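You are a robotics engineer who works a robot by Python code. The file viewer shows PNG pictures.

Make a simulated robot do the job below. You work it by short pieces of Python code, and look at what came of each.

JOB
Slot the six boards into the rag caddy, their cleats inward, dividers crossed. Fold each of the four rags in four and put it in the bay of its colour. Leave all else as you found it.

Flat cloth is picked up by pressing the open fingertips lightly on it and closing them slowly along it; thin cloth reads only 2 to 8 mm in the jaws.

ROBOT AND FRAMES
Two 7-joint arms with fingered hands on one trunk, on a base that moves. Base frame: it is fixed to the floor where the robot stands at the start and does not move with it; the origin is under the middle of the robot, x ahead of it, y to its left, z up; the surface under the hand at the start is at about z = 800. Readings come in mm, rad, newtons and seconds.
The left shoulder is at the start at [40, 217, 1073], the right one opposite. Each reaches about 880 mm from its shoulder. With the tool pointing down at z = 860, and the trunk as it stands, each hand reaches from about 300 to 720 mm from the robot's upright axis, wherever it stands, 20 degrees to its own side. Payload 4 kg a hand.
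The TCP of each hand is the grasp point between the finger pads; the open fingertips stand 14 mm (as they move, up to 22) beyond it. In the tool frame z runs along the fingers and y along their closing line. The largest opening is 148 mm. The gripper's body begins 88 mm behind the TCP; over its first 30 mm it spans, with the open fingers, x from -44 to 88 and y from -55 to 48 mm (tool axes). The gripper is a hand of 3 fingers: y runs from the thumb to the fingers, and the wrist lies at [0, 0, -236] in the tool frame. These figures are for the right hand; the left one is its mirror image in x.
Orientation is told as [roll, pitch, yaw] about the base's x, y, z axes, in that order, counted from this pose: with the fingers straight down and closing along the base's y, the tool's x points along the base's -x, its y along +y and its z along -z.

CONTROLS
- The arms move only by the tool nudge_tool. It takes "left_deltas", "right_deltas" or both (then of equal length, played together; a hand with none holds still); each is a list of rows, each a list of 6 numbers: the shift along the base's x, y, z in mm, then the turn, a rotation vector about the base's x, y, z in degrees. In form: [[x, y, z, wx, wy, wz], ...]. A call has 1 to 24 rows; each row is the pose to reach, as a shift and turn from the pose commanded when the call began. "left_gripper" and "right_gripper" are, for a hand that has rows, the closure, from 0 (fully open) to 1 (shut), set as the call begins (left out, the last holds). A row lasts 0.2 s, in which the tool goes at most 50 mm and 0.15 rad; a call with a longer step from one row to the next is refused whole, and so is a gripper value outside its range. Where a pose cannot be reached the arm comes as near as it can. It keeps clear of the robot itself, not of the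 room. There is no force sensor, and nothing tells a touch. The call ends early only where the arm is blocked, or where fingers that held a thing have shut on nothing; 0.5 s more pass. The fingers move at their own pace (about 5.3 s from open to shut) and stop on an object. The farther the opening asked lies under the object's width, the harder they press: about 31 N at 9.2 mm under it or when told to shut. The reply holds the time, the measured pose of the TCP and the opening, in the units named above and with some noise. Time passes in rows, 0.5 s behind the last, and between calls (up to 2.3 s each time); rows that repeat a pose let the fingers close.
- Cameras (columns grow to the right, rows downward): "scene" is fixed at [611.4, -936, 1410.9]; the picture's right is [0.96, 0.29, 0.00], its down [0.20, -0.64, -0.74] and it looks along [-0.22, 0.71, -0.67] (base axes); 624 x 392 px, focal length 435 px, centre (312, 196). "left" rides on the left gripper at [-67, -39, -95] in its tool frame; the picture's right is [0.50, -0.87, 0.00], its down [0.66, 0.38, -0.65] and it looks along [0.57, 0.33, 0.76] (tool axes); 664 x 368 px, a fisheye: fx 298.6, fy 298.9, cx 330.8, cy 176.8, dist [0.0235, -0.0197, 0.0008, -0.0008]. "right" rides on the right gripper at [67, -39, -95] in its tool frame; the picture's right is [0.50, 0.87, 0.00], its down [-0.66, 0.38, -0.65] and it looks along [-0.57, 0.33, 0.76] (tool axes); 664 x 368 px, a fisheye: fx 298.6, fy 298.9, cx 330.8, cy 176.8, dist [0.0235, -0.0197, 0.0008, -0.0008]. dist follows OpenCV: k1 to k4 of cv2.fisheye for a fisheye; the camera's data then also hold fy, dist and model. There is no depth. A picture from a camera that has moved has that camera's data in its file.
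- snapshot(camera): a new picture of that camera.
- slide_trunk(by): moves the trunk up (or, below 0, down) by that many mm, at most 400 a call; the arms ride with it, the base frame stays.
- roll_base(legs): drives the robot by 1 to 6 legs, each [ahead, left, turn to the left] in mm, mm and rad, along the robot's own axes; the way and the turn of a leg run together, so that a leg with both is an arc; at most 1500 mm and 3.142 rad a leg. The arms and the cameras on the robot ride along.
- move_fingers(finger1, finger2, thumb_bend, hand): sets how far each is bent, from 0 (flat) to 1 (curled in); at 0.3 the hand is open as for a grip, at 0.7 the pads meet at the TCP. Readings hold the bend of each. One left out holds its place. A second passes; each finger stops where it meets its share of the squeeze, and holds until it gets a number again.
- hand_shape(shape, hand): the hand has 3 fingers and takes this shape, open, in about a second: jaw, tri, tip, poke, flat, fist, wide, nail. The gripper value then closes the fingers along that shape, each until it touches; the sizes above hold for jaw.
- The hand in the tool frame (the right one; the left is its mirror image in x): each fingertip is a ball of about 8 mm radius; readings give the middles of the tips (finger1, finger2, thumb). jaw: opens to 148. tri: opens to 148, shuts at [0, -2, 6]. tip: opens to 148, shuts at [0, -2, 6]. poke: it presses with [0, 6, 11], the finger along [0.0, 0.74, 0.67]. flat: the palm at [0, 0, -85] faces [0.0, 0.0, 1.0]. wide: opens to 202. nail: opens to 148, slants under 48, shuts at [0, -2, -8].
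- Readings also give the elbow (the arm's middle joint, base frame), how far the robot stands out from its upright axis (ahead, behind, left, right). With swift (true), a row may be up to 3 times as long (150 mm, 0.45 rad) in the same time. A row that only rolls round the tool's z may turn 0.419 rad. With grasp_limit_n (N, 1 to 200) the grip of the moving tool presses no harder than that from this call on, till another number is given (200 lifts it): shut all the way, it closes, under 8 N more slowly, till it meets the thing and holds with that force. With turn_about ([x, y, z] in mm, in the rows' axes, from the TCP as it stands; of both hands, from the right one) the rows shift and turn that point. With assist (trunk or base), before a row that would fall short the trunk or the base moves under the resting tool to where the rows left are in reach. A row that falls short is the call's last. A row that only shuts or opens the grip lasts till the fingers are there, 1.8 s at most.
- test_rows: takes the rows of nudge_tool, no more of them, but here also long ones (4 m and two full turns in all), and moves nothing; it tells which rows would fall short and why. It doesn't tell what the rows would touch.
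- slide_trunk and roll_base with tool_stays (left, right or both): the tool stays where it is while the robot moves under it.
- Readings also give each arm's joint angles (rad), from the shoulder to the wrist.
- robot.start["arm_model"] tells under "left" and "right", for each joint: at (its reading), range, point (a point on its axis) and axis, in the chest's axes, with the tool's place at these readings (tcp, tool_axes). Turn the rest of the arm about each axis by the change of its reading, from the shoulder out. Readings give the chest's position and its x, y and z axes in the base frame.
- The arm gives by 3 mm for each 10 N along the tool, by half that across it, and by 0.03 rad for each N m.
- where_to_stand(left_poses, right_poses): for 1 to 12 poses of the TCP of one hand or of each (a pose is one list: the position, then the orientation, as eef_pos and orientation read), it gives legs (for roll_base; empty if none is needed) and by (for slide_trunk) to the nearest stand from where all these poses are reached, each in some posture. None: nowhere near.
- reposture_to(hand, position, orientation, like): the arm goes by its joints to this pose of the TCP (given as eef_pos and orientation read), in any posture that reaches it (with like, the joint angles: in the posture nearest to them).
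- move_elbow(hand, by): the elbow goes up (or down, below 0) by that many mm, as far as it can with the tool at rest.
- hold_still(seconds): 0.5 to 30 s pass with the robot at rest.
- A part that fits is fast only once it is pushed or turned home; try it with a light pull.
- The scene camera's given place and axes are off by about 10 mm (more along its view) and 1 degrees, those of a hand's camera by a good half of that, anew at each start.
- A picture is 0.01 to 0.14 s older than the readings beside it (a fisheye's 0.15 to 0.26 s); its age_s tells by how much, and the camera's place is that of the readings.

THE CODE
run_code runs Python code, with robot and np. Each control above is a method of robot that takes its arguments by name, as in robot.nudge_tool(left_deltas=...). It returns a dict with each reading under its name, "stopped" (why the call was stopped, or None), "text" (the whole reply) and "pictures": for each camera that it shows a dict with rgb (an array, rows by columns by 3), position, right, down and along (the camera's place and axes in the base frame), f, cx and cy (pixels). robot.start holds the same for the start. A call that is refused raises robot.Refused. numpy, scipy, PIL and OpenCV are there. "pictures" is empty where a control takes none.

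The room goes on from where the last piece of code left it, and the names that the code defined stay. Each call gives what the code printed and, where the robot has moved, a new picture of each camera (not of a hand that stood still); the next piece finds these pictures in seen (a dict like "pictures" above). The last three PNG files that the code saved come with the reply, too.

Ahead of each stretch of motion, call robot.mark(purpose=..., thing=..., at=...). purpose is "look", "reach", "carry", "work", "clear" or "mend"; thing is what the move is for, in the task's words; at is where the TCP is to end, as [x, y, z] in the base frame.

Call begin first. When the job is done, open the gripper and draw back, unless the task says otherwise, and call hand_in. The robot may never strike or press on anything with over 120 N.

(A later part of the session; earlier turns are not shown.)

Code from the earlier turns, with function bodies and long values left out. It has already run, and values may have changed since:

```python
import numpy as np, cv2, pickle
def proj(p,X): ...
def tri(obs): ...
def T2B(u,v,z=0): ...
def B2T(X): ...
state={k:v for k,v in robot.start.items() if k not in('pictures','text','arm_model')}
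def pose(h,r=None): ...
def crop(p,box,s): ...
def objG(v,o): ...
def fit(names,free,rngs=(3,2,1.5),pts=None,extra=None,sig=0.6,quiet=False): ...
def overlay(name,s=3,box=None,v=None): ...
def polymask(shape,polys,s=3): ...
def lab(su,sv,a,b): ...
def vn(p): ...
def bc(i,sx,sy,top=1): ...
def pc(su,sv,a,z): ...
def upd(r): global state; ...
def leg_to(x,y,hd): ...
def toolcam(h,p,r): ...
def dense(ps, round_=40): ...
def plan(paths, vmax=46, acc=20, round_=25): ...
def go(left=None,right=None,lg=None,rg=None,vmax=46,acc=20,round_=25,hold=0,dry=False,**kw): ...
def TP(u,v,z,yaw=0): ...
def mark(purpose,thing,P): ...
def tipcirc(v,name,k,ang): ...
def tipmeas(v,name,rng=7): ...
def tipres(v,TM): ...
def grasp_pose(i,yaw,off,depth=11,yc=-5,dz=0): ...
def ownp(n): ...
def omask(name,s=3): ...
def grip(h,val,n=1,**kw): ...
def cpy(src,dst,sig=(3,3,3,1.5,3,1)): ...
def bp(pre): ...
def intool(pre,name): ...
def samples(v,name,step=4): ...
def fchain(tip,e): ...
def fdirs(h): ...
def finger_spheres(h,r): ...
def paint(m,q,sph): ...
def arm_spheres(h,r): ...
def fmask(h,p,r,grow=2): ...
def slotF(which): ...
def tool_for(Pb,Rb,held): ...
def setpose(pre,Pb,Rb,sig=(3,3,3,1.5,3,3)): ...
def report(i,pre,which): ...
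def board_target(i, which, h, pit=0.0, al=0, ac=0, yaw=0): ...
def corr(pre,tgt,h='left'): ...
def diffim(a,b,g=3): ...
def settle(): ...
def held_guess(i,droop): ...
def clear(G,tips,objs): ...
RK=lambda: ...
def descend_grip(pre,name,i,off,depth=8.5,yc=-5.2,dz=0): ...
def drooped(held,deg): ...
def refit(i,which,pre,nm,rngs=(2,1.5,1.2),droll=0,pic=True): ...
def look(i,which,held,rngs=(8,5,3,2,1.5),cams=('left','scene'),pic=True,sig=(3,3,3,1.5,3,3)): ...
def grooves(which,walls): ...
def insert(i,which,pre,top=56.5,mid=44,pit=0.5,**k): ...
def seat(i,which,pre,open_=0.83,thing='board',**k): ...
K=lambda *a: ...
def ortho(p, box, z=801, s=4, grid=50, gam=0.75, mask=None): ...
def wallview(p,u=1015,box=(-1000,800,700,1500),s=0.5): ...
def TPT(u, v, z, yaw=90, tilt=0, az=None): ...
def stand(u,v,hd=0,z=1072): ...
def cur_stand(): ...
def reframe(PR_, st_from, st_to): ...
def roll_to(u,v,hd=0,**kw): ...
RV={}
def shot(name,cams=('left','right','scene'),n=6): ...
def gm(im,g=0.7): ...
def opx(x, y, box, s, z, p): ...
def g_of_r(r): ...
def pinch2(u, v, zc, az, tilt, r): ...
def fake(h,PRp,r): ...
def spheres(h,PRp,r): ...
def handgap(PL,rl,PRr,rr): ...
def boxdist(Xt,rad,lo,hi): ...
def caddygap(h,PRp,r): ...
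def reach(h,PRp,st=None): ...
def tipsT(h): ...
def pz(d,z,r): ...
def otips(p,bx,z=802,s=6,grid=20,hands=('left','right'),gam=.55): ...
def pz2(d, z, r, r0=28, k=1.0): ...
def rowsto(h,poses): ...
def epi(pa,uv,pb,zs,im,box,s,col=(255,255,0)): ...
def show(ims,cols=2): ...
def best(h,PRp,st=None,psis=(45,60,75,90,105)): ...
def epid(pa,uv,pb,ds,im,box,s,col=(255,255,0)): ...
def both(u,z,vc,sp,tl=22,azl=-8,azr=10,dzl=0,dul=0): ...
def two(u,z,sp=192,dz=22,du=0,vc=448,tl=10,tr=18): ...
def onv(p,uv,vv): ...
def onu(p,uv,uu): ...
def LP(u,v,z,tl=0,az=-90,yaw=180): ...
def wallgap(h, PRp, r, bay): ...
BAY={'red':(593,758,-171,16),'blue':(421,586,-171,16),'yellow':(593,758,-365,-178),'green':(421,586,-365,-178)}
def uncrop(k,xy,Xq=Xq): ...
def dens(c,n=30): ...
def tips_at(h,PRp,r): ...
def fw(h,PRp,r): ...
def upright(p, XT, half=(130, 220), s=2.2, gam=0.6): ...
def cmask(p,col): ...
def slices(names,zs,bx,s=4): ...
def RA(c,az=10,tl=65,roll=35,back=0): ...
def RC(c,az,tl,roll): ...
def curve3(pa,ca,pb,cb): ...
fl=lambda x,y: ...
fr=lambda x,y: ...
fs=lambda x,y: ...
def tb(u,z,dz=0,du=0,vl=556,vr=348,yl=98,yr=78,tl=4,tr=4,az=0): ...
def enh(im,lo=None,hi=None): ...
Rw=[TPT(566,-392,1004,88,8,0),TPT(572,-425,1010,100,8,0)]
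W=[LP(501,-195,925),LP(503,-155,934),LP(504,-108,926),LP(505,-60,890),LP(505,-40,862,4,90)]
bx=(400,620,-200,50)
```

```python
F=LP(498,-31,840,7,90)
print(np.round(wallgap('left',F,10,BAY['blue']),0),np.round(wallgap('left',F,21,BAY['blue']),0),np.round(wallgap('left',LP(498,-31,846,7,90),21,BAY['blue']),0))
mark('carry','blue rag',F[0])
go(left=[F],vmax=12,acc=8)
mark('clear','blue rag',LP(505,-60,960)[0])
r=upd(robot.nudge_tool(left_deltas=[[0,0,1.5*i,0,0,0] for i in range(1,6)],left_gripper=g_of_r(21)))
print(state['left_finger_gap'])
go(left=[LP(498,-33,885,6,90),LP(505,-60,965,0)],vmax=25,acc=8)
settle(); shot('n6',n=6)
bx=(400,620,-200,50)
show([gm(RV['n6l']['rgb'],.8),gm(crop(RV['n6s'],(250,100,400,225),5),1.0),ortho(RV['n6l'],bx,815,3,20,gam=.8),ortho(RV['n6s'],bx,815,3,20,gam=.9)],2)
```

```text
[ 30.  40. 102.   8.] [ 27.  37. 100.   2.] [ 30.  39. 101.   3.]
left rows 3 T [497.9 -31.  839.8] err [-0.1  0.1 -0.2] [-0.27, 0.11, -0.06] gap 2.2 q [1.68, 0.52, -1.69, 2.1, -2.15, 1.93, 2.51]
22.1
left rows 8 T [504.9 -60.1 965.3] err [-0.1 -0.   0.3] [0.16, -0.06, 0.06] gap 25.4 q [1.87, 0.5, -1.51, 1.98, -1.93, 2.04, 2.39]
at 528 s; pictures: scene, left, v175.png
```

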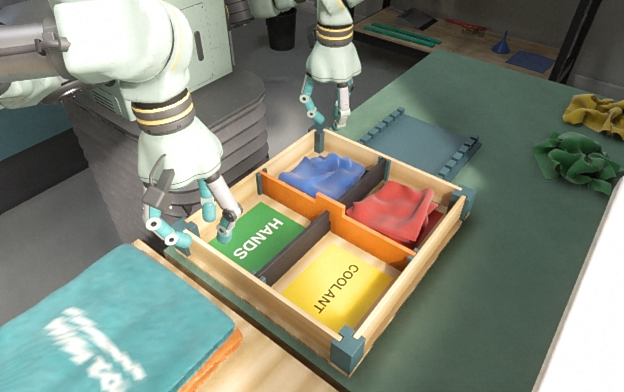

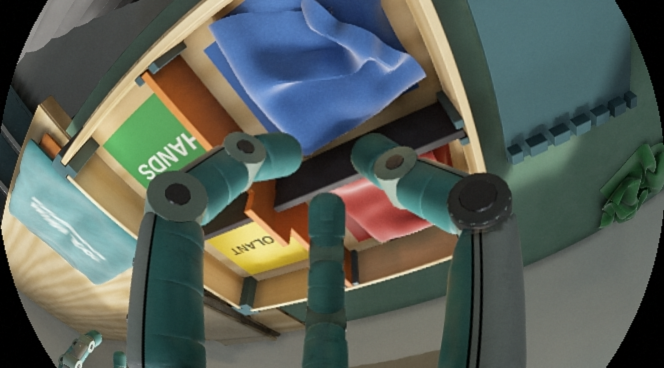

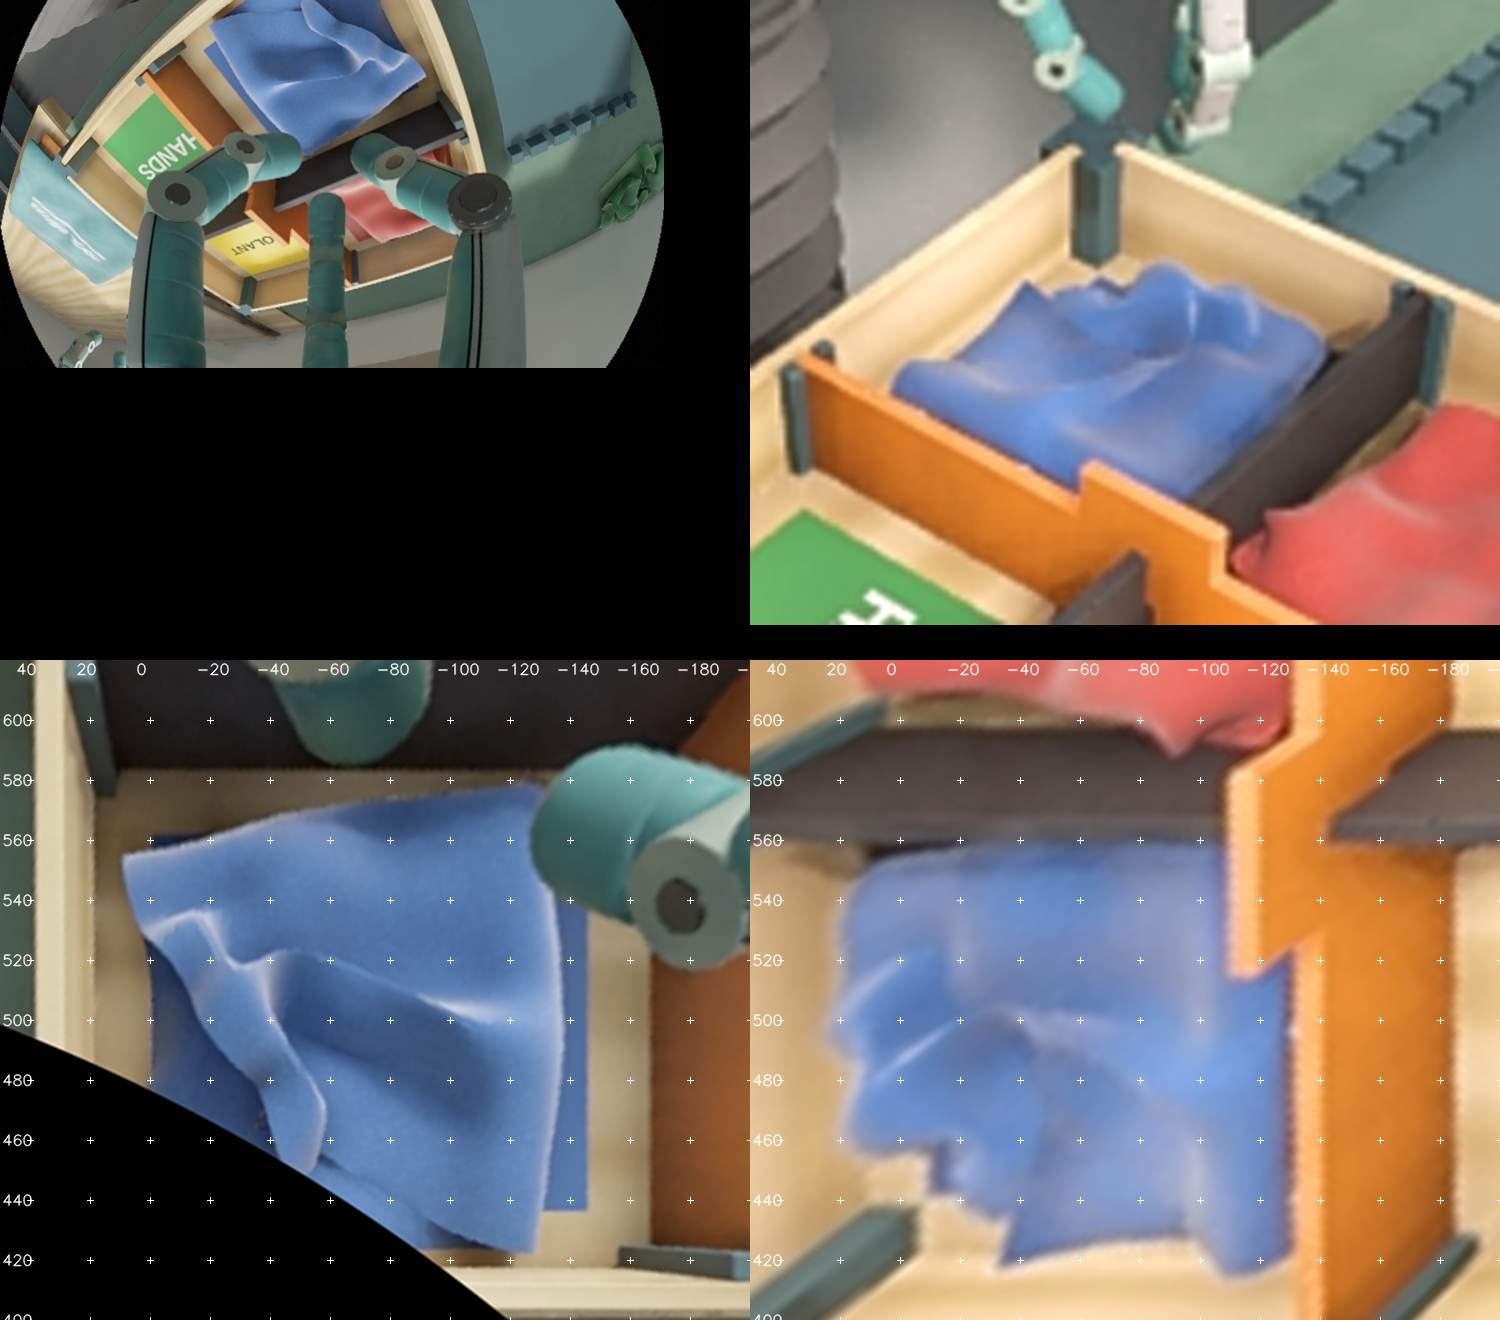

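```python
shot('n6',n=12)
show([enh(crop(RV['n6l'],(190,0,450,170),5),10,220)],1)
show([enh(crop(RV['n6s'],(270,135,375,205),9),30,240),enh(crop(RV['n6r'],(170,200,320,310),6),20,240)],2)
```

```text
at 528 s; pictures: v176.png, v177.png
```

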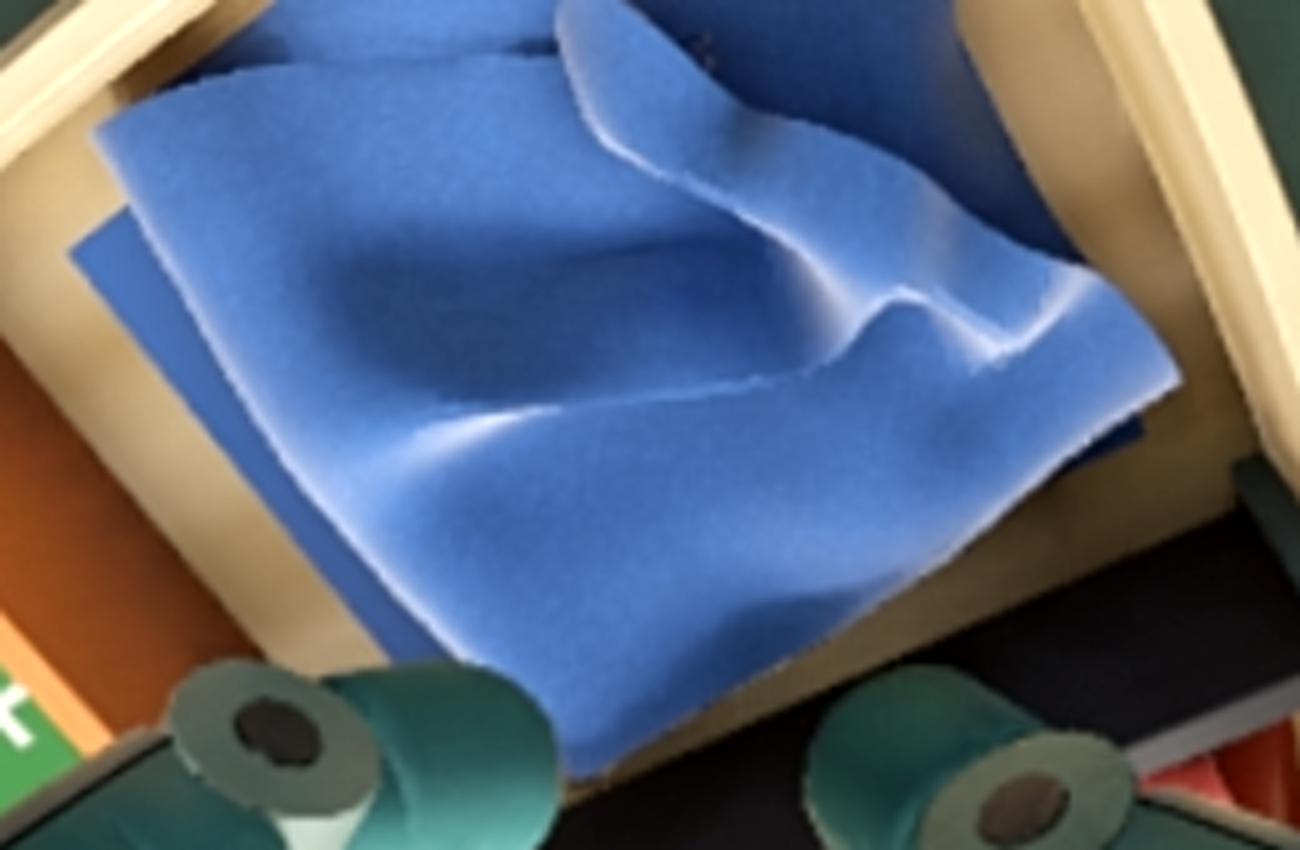

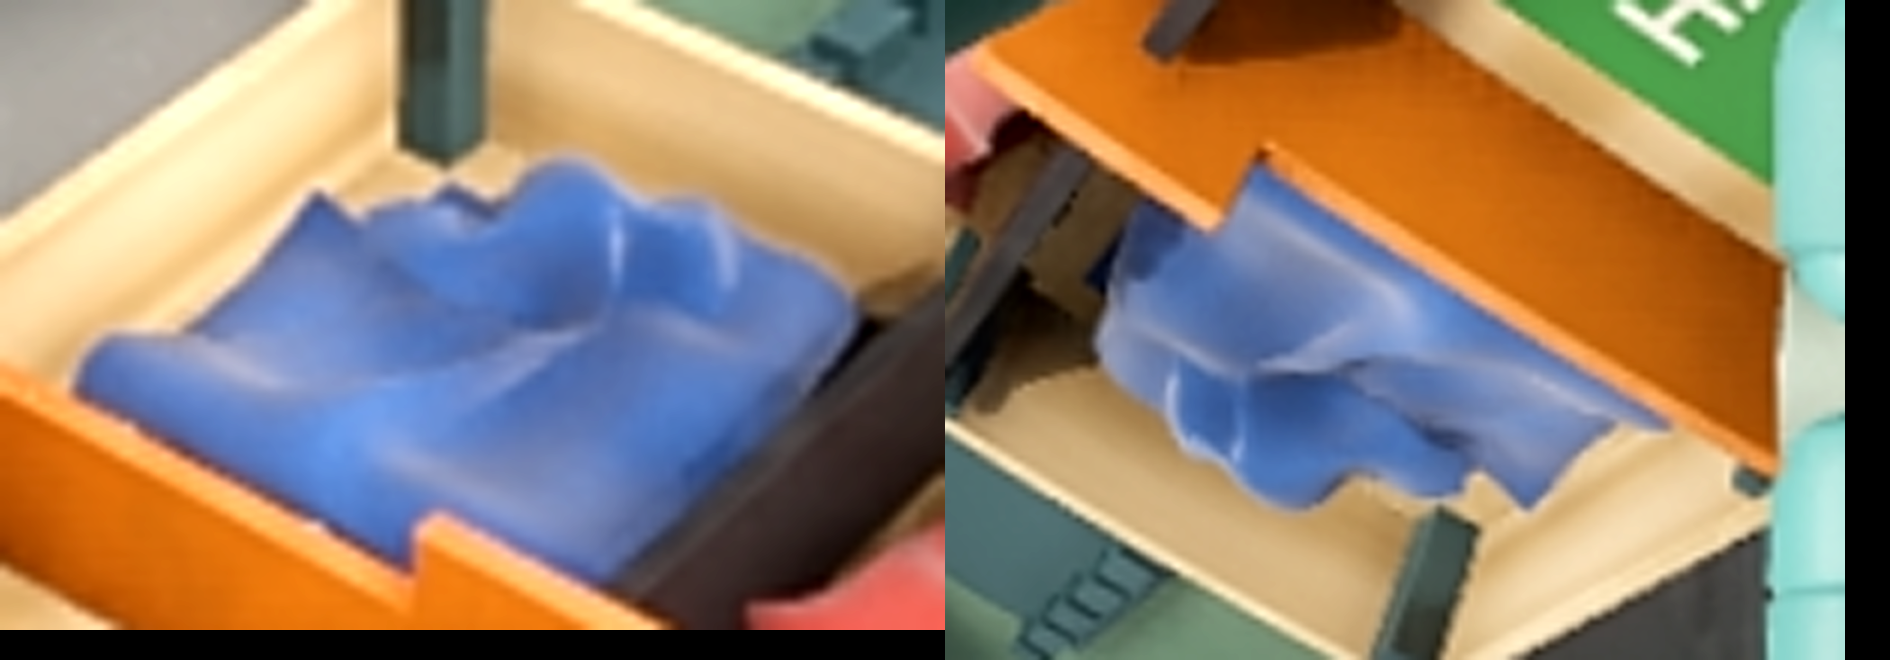

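```python
ps,pr_,pl=RV['n6s'],RV['n6r'],RV['n6l']
for s_,r_ in (((565,157),(1305,508)),((690,200),(1210,455)),((395,205),(1440,495)),((320,192),(1530,508)),((600,320),(1245,378)),((850,295),(1100,335))):
    X,e=tri([(ps,(270+s_[0]/9,135+s_[1]/9)),(pr_,(170+(r_[0]-945)/6,200+r_[1]/6))]); print(B2T(X),e,(proj(pl,X)[0]-[190,0])*5)
for tl,az_ in ((0,0),(15,135),(22,135),(28,135)):
    for uv in ((470,-25),(462,-18),(455,-15)):
        print(tl,uv,np.round(wallgap('left',LP(uv[0],uv[1],832,tl,az_),9,BAY['blue']),0))
```

```text
[475.3  -6.4 836.4] [0.4, 0.5] [919.1  27.2]
[506.    3.4 832. ] [0.4, 0.5] [1062.4  173. ]
[447.8 -38.5 827.7] [0.4, 0.5] [626.4 -38.6]
[414.1 -25.8 808. ] [0.3, 0.4] [ 593.  -265.6]
[516.7 -49.1 833.6] [0.6, 0.7] [790.  378.7]
[549.3  11.9 814.9] [1.0, 1.2] [1182.4  346. ]
0 (470, -25) [  4.  66. 112.  -6.]
0 (462, -18) [ -2.  74. 119. -10.]
0 (455, -15) [ -8.  81. 122. -10.]
15 (470, -25) [ 11.  59. 101.   2.]
15 (462, -18) [  4.  67. 107.  -4.]
15 (455, -15) [ -2.  74. 109.  -7.]
22 (470, -25) [14. 57. 91.  6.]
22 (462, -18) [ 7. 65. 96. -1.]
22 (455, -15) [ 1. 72. 99. -4.]
28 (470, -25) [16. 55. 81.  9.]
28 (462, -18) [ 9. 62. 87.  2.]
28 (455, -15) [ 3. 69. 90. -1.]
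at 528 s; pictures: none, as the robot has not moved
```

```python
Xg=T2B(900,350,810); c=[]
for k,p in RV.items():
    if 'position' not in p: continue
    uv=proj(p,Xg[None])[0]; h,w=p['rgb'].shape[:2]; d=Xg-p['position']
    if 30<uv[0]<w-30 and 20<uv[1]<h-20 and d@p['along']>0:
        px=p['rgb'][int(uv[1]),int(uv[0])].astype(int)
        c.append((round(np.linalg.norm(d)),k,B2T(p['position']).round(0).tolist(),uv.round(0).tolist(),px.tolist()))
c.sort()
for x in c[:45]: print(x)
```

```text
(368, 'k6l', [673.0, 615.0, 928.0], [616.0, 329.0], [31, 61, 37])
(368, 'm0l', [673.0, 615.0, 928.0], [616.0, 329.0], [32, 62, 38])
(374, 'm1l', [659.0, 618.0, 910.0], [622.0, 344.0], [0, 1, 0])
(375, 'd2l', [754.0, 614.0, 1034.0], [533.0, 140.0], [41, 78, 50])
(376, 'k4l', [735.0, 633.0, 994.0], [525.0, 198.0], [49, 84, 57])
(383, 'a3r', [855.0, -19.0, 903.0], [125.0, 272.0], [57, 56, 52])
(388, 'a2r', [855.0, -22.0, 910.0], [130.0, 268.0], [23, 50, 43])
(390, 'b5l', [706.0, 617.0, 1019.0], [527.0, 113.0], [50, 89, 58])
(392, 'a4r', [855.0, -19.0, 932.0], [142.0, 258.0], [115, 112, 105])
(409, 'j6l', [664.0, 618.0, 1010.0], [578.0, 131.0], [46, 86, 56])
(414, 'm5l', [555.0, 558.0, 906.0], [304.0, 348.0], [25, 52, 51])
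(424, 'm6l', [556.0, 551.0, 954.0], [312.0, 315.0], [31, 39, 35])
(430, 'a1r', [832.0, -33.0, 993.0], [164.0, 233.0], [19, 44, 21])
(447, 'm2l', [558.0, 571.0, 994.0], [325.0, 295.0], [23, 49, 48])
(449, 'e5l', [548.0, 580.0, 966.0], [321.0, 314.0], [20, 34, 30])
(452, 'e1l', [547.0, 598.0, 944.0], [306.0, 336.0], [52, 79, 68])
(454, 'c4l', [522.0, 575.0, 922.0], [631.0, 70.0], [22, 44, 27])
(463, 'a5r', [825.0, -39.0, 1049.0], [180.0, 207.0], [67, 64, 59])
(464, 'b6l', [561.0, 617.0, 979.0], [603.0, 57.0], [45, 87, 54])
(466, 'd5l', [605.0, 659.0, 995.0], [624.0, 146.0], [46, 86, 55])
(466, 'm7r', [571.0, 166.0, 1083.0], [84.0, 61.0], [25, 51, 29])
(469, 'j7l', [536.0, 625.0, 921.0], [573.0, 140.0], [41, 71, 48])
(495, 'i9l', [476.0, 551.0, 966.0], [339.0, 317.0], [20, 26, 23])
(495, 'j1l', [476.0, 551.0, 966.0], [339.0, 317.0], [20, 26, 22])
(567, 'b4l', [541.0, 612.0, 1161.0], [512.0, 25.0], [44, 86, 54])
(572, 'k3l', [526.0, 634.0, 1137.0], [576.0, 97.0], [44, 88, 53])
(583, 'a6r', [785.0, -52.0, 1217.0], [216.0, 147.0], [15, 38, 17])
(583, 'a7r', [785.0, -51.0, 1217.0], [216.0, 147.0], [17, 41, 20])
(583, 'a8r', [785.0, -51.0, 1217.0], [216.0, 146.0], [22, 49, 26])
(585, 'b3r', [781.0, -54.0, 1216.0], [224.0, 152.0], [168, 163, 153])
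(585, 'd1l', [522.0, 609.0, 1173.0], [570.0, 30.0], [43, 84, 52])
(585, 'e7l', [604.0, 51.0, 1217.0], [569.0, 71.0], [15, 39, 20])
(591, 'e6l', [602.0, 659.0, 1217.0], [268.0, 198.0], [26, 52, 52])
(592, 'a9r', [737.0, -64.0, 1201.0], [339.0, 181.0], [50, 80, 76])
(592, 'b1r', [737.0, -64.0, 1201.0], [339.0, 181.0], [53, 84, 81])
(592, 'b2r', [737.0, -64.0, 1201.0], [339.0, 181.0], [50, 80, 76])
(593, 'h6r', [574.0, -47.0, 1107.0], [539.0, 157.0], [45, 73, 48])
(601, 'h5r', [569.0, -47.0, 1115.0], [538.0, 153.0], [80, 110, 96])
(631, 'a0r', [676.0, -149.0, 1126.0], [132.0, 173.0], [33, 65, 36])
(639, 'h3r', [585.0, -100.0, 1136.0], [432.0, 186.0], [44, 74, 50])
(639, 'h4r', [585.0, -100.0, 1136.0], [432.0, 186.0], [43, 73, 48])
(643, 'g3r', [857.0, -284.0, 908.0], [114.0, 308.0], [34, 61, 51])
(648, 'g4r', [857.0, -291.0, 899.0], [127.0, 295.0], [96, 94, 87])
(654, 'g1r', [859.0, -282.0, 971.0], [135.0, 285.0], [35, 66, 52])
(656, 'g5r', [857.0, -291.0, 944.0], [142.0, 281.0], [174, 169, 160])
at 528 s; pictures: none, as the robot has not moved
```

```python
bx=(780,1030,210,490)
def o2(k,z=808,s=2.25,bx=bx,lo=10,hi=150):
    im=enh(ortho(RV[k],bx,z,s,0,gam=1),lo,hi).copy(); u0,u1,v0,v1=bx
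    for u in range(int(np.ceil(u0/50))*50,int(u1),50):
        y=int((u1-u)*s); cv2.putText(im,str(u),(2,y+5),0,0.45,(255,255,255),1,cv2.LINE_AA)
        for v in range(int(np.ceil(v0/50))*50,int(v1),50): cv2.drawMarker(im,(int((v1-v)*s),y),(255,255,255),cv2.MARKER_CROSS,7,1)
    for v in range(int(np.ceil(v0/50))*50,int(v1),50): cv2.putText(im,str(v),(int((v1-v)*s)-14,14),0,0.45,(255,255,255),1,cv2.LINE_AA)
    cv2.putText(im,k+str(B2T(RV[k]['position']).round(0).astype(int).tolist()),(40,im.shape[0]-8),0,0.55,(255,255,0),1,cv2.LINE_AA)
    return im
show([o2(k) for k in ('d2l','k4l','b5l','j6l','m7r','k3l','a6r','e7l','a1r')],3)
```

```text
at 528 s; pictures: v178.png
```

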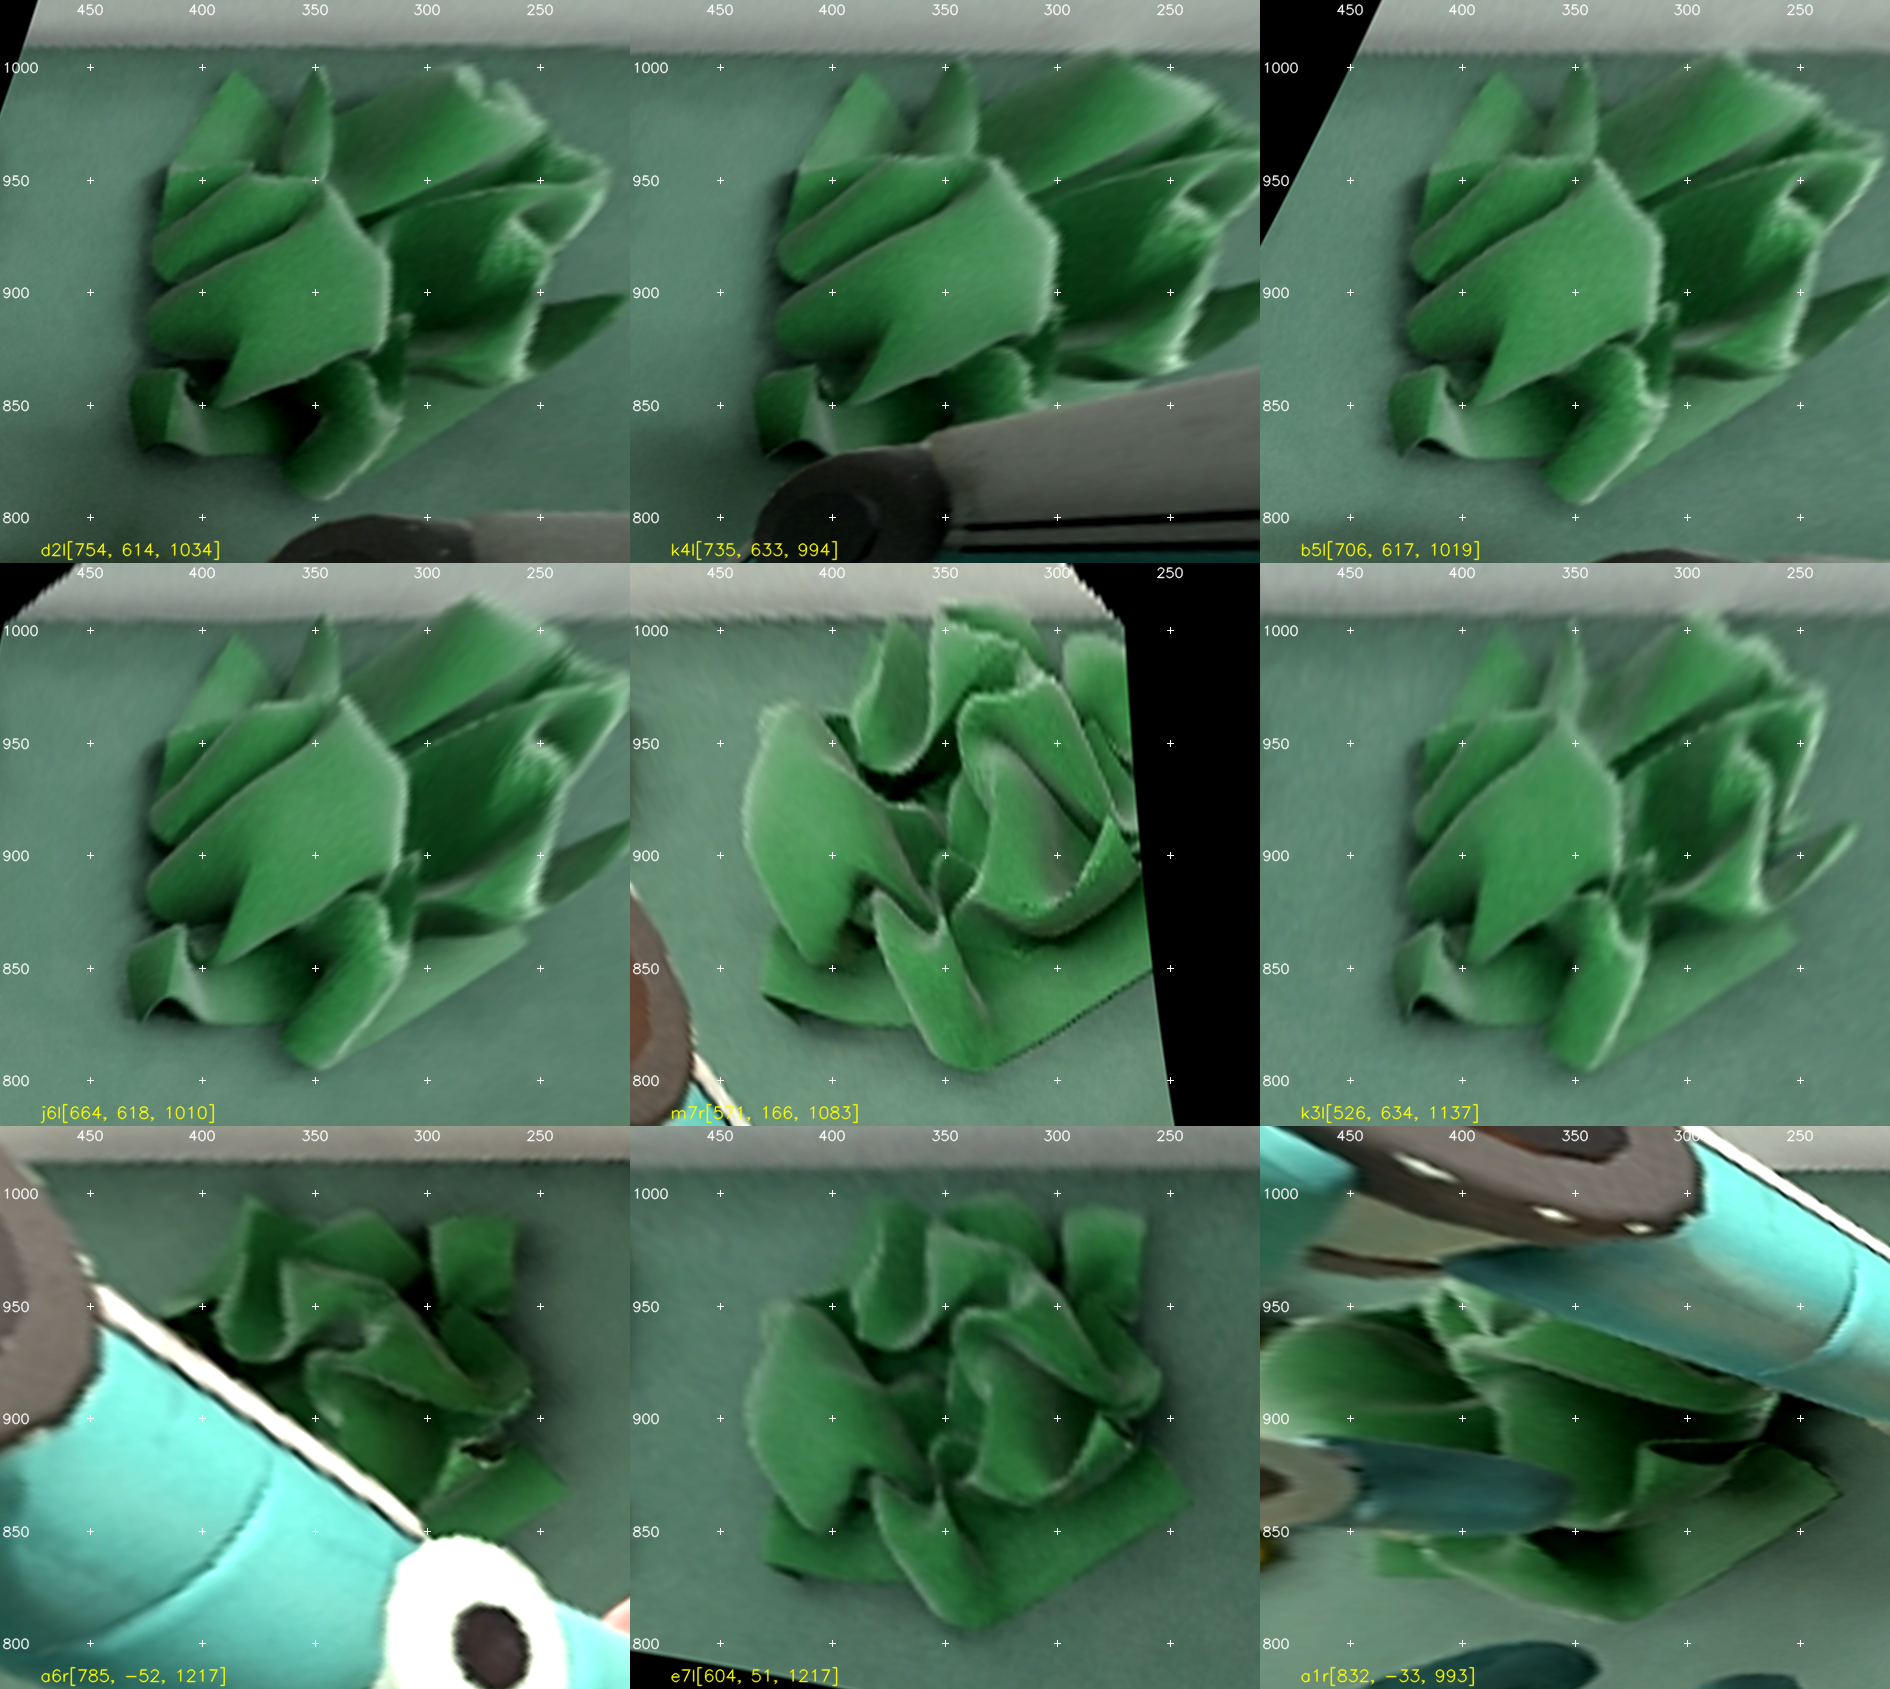

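```python
print(state['stands out'])
mark('reach','green rag',T2B(843,413,820))
roll_to(92,335)
Lh=TPT(800,425,905,90,16,-8); Rh=TPT(690,215,985,62,6,0)
print(reach('left',Lh),reach('right',Rh),handgap(Lh,24,Rh,27))
go(left=[Lh],right=[Rh],dry=True)
```

```text
[540.0, 280.0, 430.0, 550.0]
base T [ 90.4 337.3] hd 0.4 chest z 1070.0
620.9937730505368 560.4249385410228 124.2128645804809
13 rows; every row is in reach
left fingertips at the last pose, as now bent (base frame): [[900.0, 111.0, 896.0], [885.0, 78.0, 897.0], [921.0, 83.0, 905.0]]
right fingertips at the last pose, as now bent (base frame): [[693.0, -66.0, 976.0], [730.0, -35.0, 979.0], [738.0, -82.0, 981.0]]
at 531 s; pictures: scene, right, left
```

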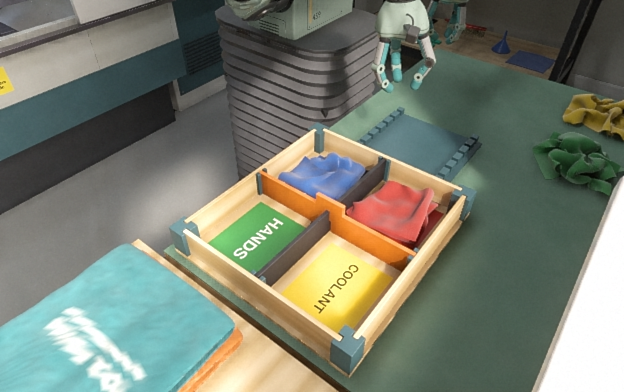

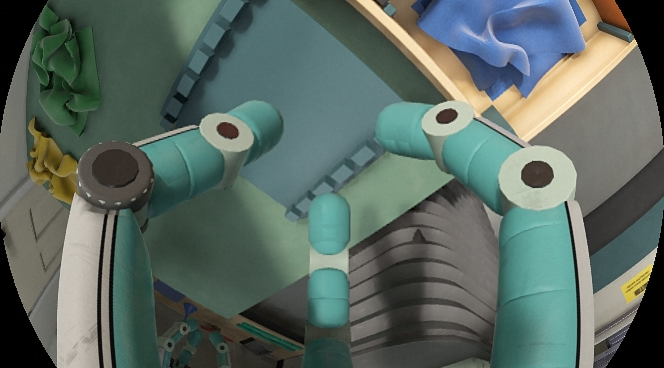

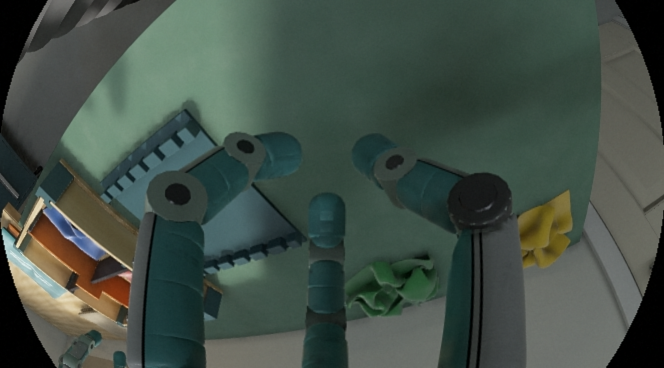

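```python
shot('n7',('right',),n=8)
ims=[enh(crop(RV['n7r'],(400,0,600,130),5),10,250)]
go(left=[Lh],right=[Rh],lg=g_of_r(24),rg=g_of_r(24),vmax=42,acc=14)
settle(); shot('n8',n=8)
bx=(780,960,220,480)
show(ims,1)
show([o2('n8l',806,3.4,bx),o2('n8r',806,3.4,bx),gm(RV['n8l']['rgb'],.6),gm(RV['n8r']['rgb'],.6)],2)
```

```text
left rows 15 T [800. 424. 905.] err [-0.4 -0.9  0. ] [-0.18, 0.11, 0.18] gap 31.0 q [1.75, 0.14, -1.79, 0.81, -1.91, 1.56, 0.21]
right rows 15 T [690.3 214.5 985. ] err [ 0.1 -0.6  0. ] [-0.1, 0.07, -0.1] gap 31.4 q [2.01, 0.35, -1.87, 1.26, -1.79, 1.81, 0.78]
at 536 s; pictures: scene, right, left, v179.png, v180.png
```

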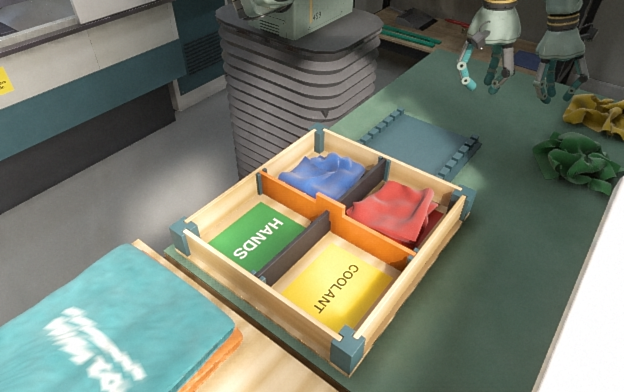

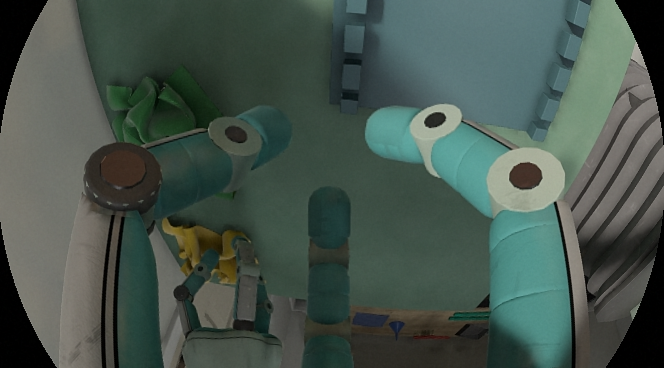

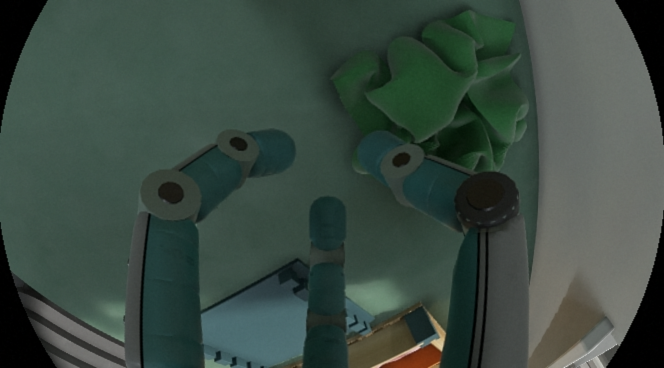

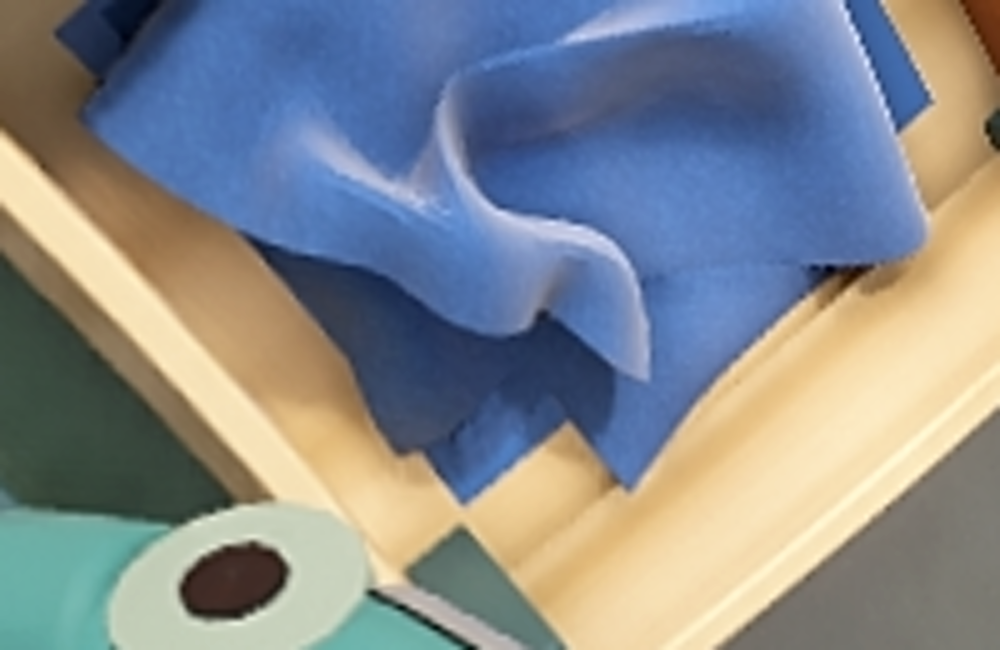

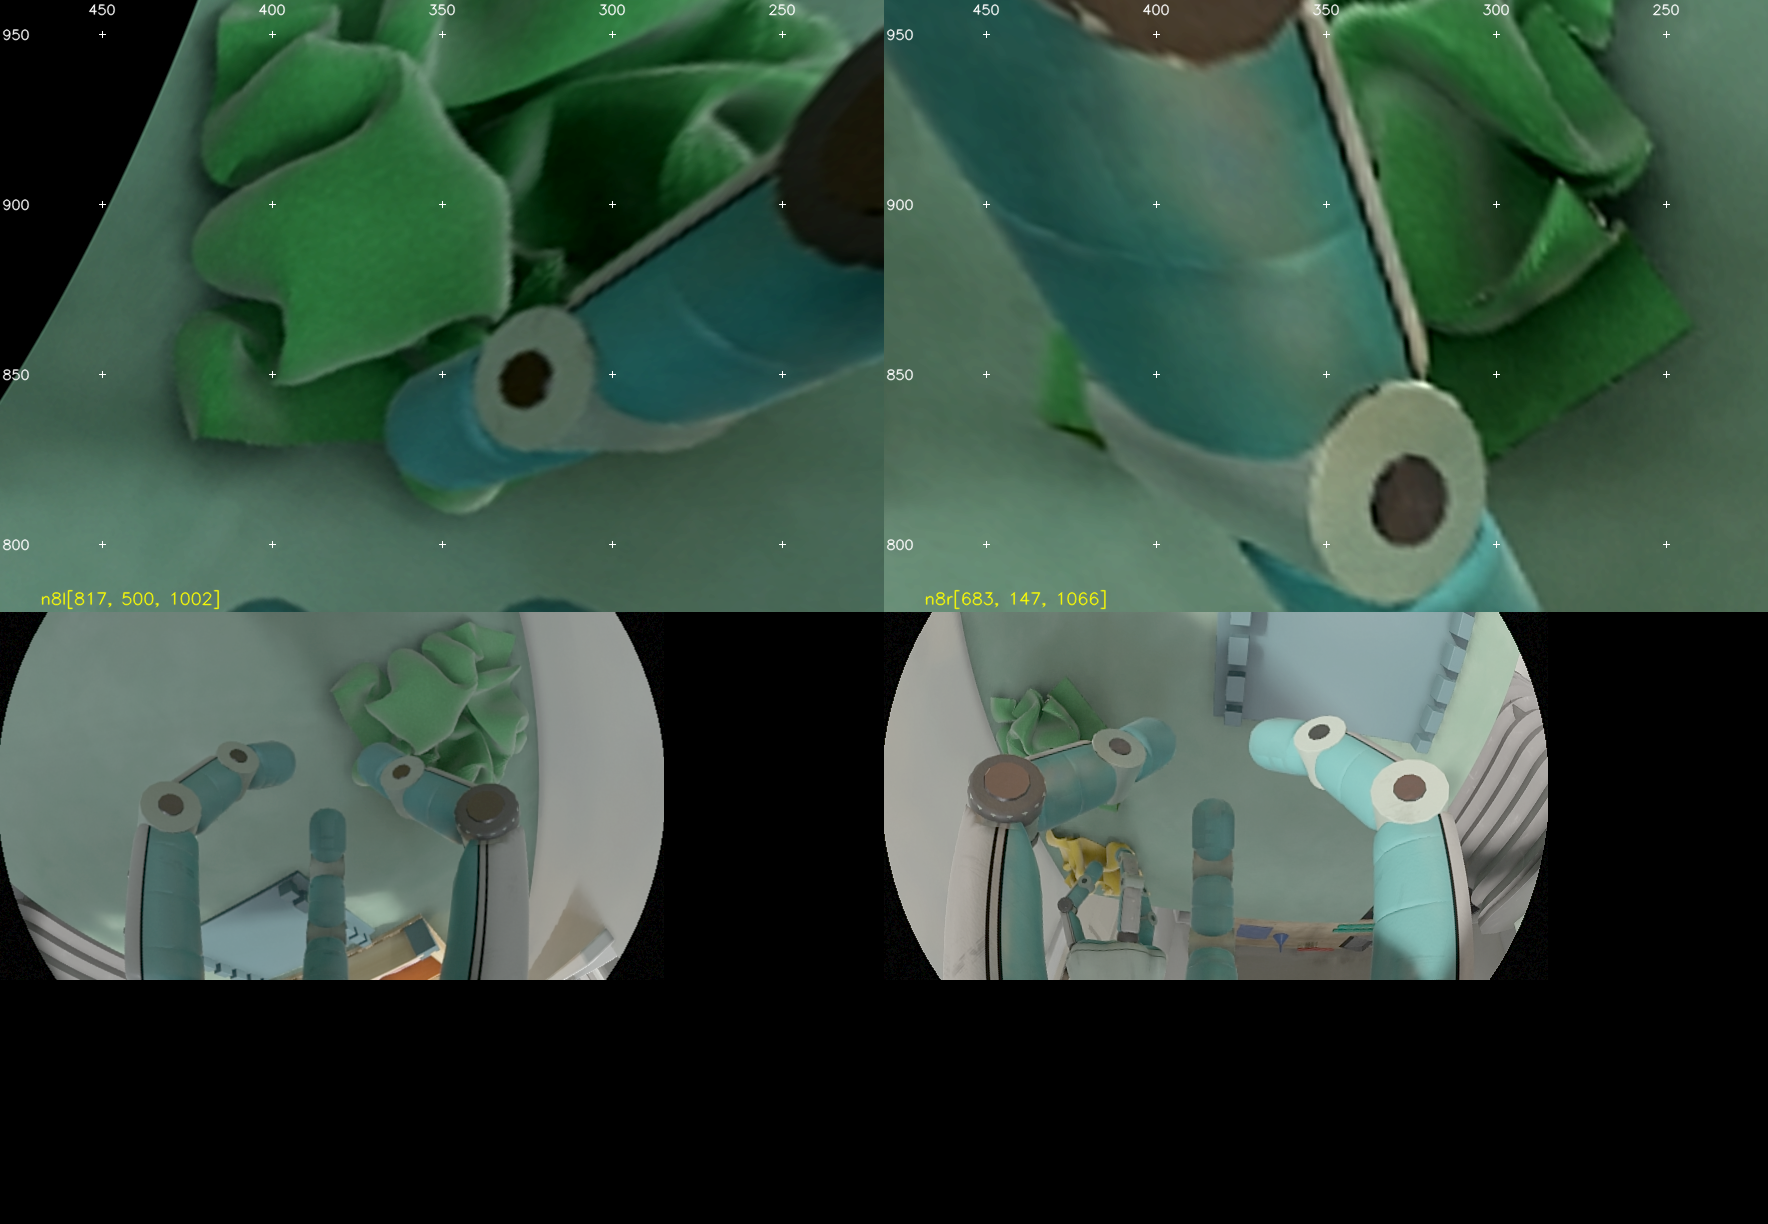

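```python
bx=(805,905,360,450); S=6.5
ks=('n8l','d2l','j6l','m7r','k3l','j7l')
show([o2(k,806,S,bx,10,130) for k in ks],3)
def ob(k,x,y,z=806,s=S,bx=bx):
    return (RV[k],proj(RV[k],T2B(bx[1]-y/s,bx[3]-x/s,z)[None])[0])
```

```text
at 536 s; pictures: v181.png
```

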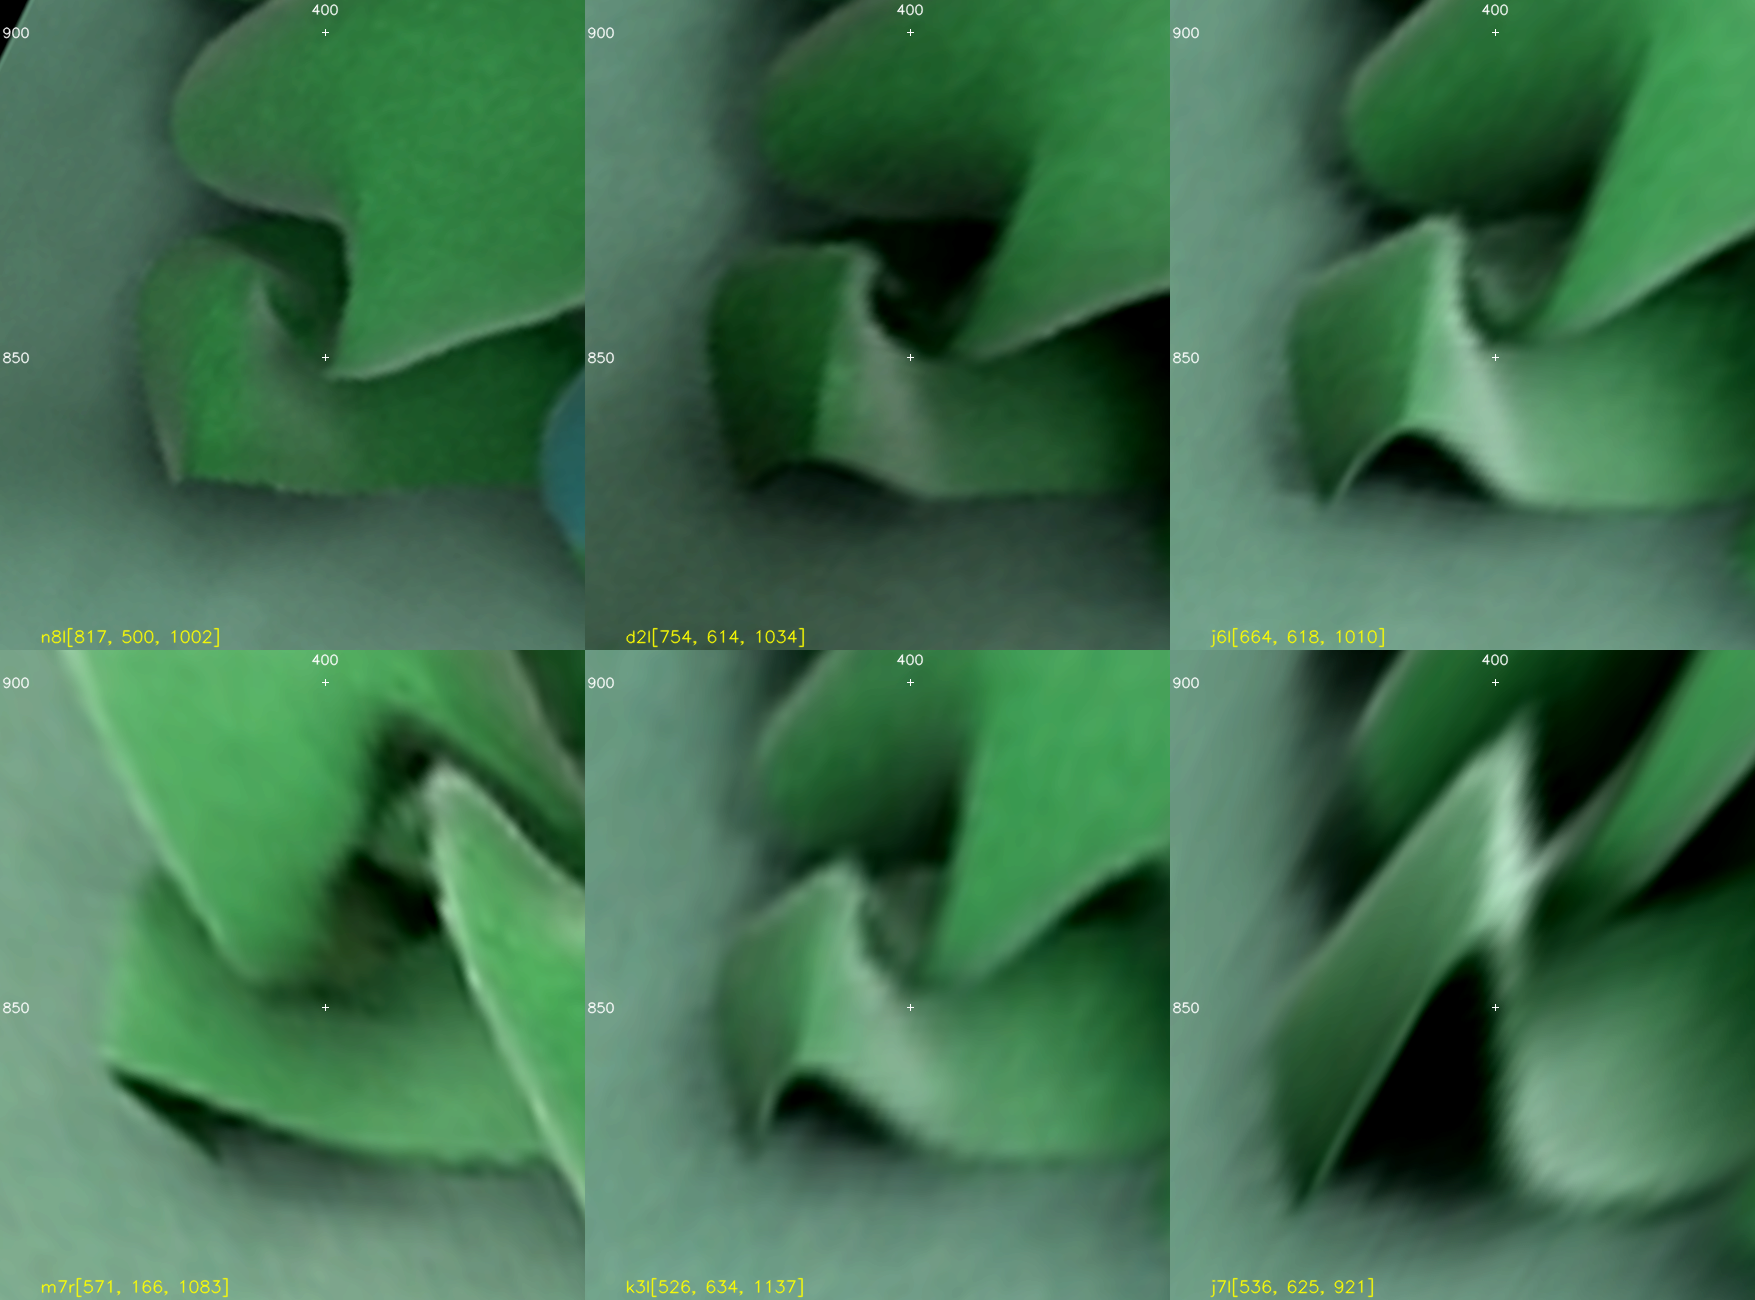

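```python
def T3(lst):
    X,e=tri([ob(*a) for a in lst]); print(B2T(X),e); return B2T(X)
T3([('n8l',177,482),('d2l',752-585,490),('j6l',1327-1170,508),('m7r',220,1162-650),('k3l',752-585,1160-650),('j7l',1297-1170,1215-650)])
T3([('n8l',195,477),('d2l',815-585,457),('j6l',1412-1170,427),('m7r',105,1065-650),('k3l',805-585,1068-650),('j7l',1470-1170,950-650)])
T3([('n8l',240,245),('d2l',855-585,245),('j6l',1445-1170,215),('k3l',845-585,858-650),('j7l',1525-1170,705-650)])
T3([('n8l',332,378),('d2l',948-585,358),('j6l',1530-1170,342),('m7r',255,985-650),('k3l',930-585,985-650)])
T3([('n8l',345,220),('d2l',1035-585,130),('j6l',1650-1170,50),('k3l',975-585,740-650)])
```

```text
[831.2 420.9 800.8] [0.2, 0.7, 0.2, 0.1, 0.1, 0.5]
[830.7 423.5 816.3] [1.1, 0.4, 0.4, 0.2, 0.3, 0.3]
[863.4 416.8 815.6] [2.3, 0.7, 0.8, 0.3, 0.8]
[845.4 403.1 814.4] [0.3, 1.0, 0.5, 0.3, 0.2]
[865.7 409.1 832.4] [3.3, 3.5, 1.1, 1.5]
at 536 s; pictures: none, as the robot has not moved
```

```python
for tl in (16,18,20,22): print(tl,reach('left',pinch2(835,420,809,-6,tl,25)))
G=pinch2(835,420,808.6,-6,20,25); H=(G[0]+np.array([0,0,30.])-T2B(4,0,0),G[1])
print(tips_at('left',G,25))
go(left=[H,G],dry=True)
```

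```text
16 662.8031267709141
18 654.7323579195811
20 646.7604333754518
22 638.9009459266994
[[837.3 441.5 808.6]
 [832.7 398.5 808.6]
 [870.  416.3 821.4]]
4 rows; every row is in reach
left fingertips at the last pose, as now bent (base frame): [[942.0, 93.0, 809.0], [922.0, 56.0, 808.0], [962.0, 58.0, 821.0]]
at 536 s; pictures: scene
```

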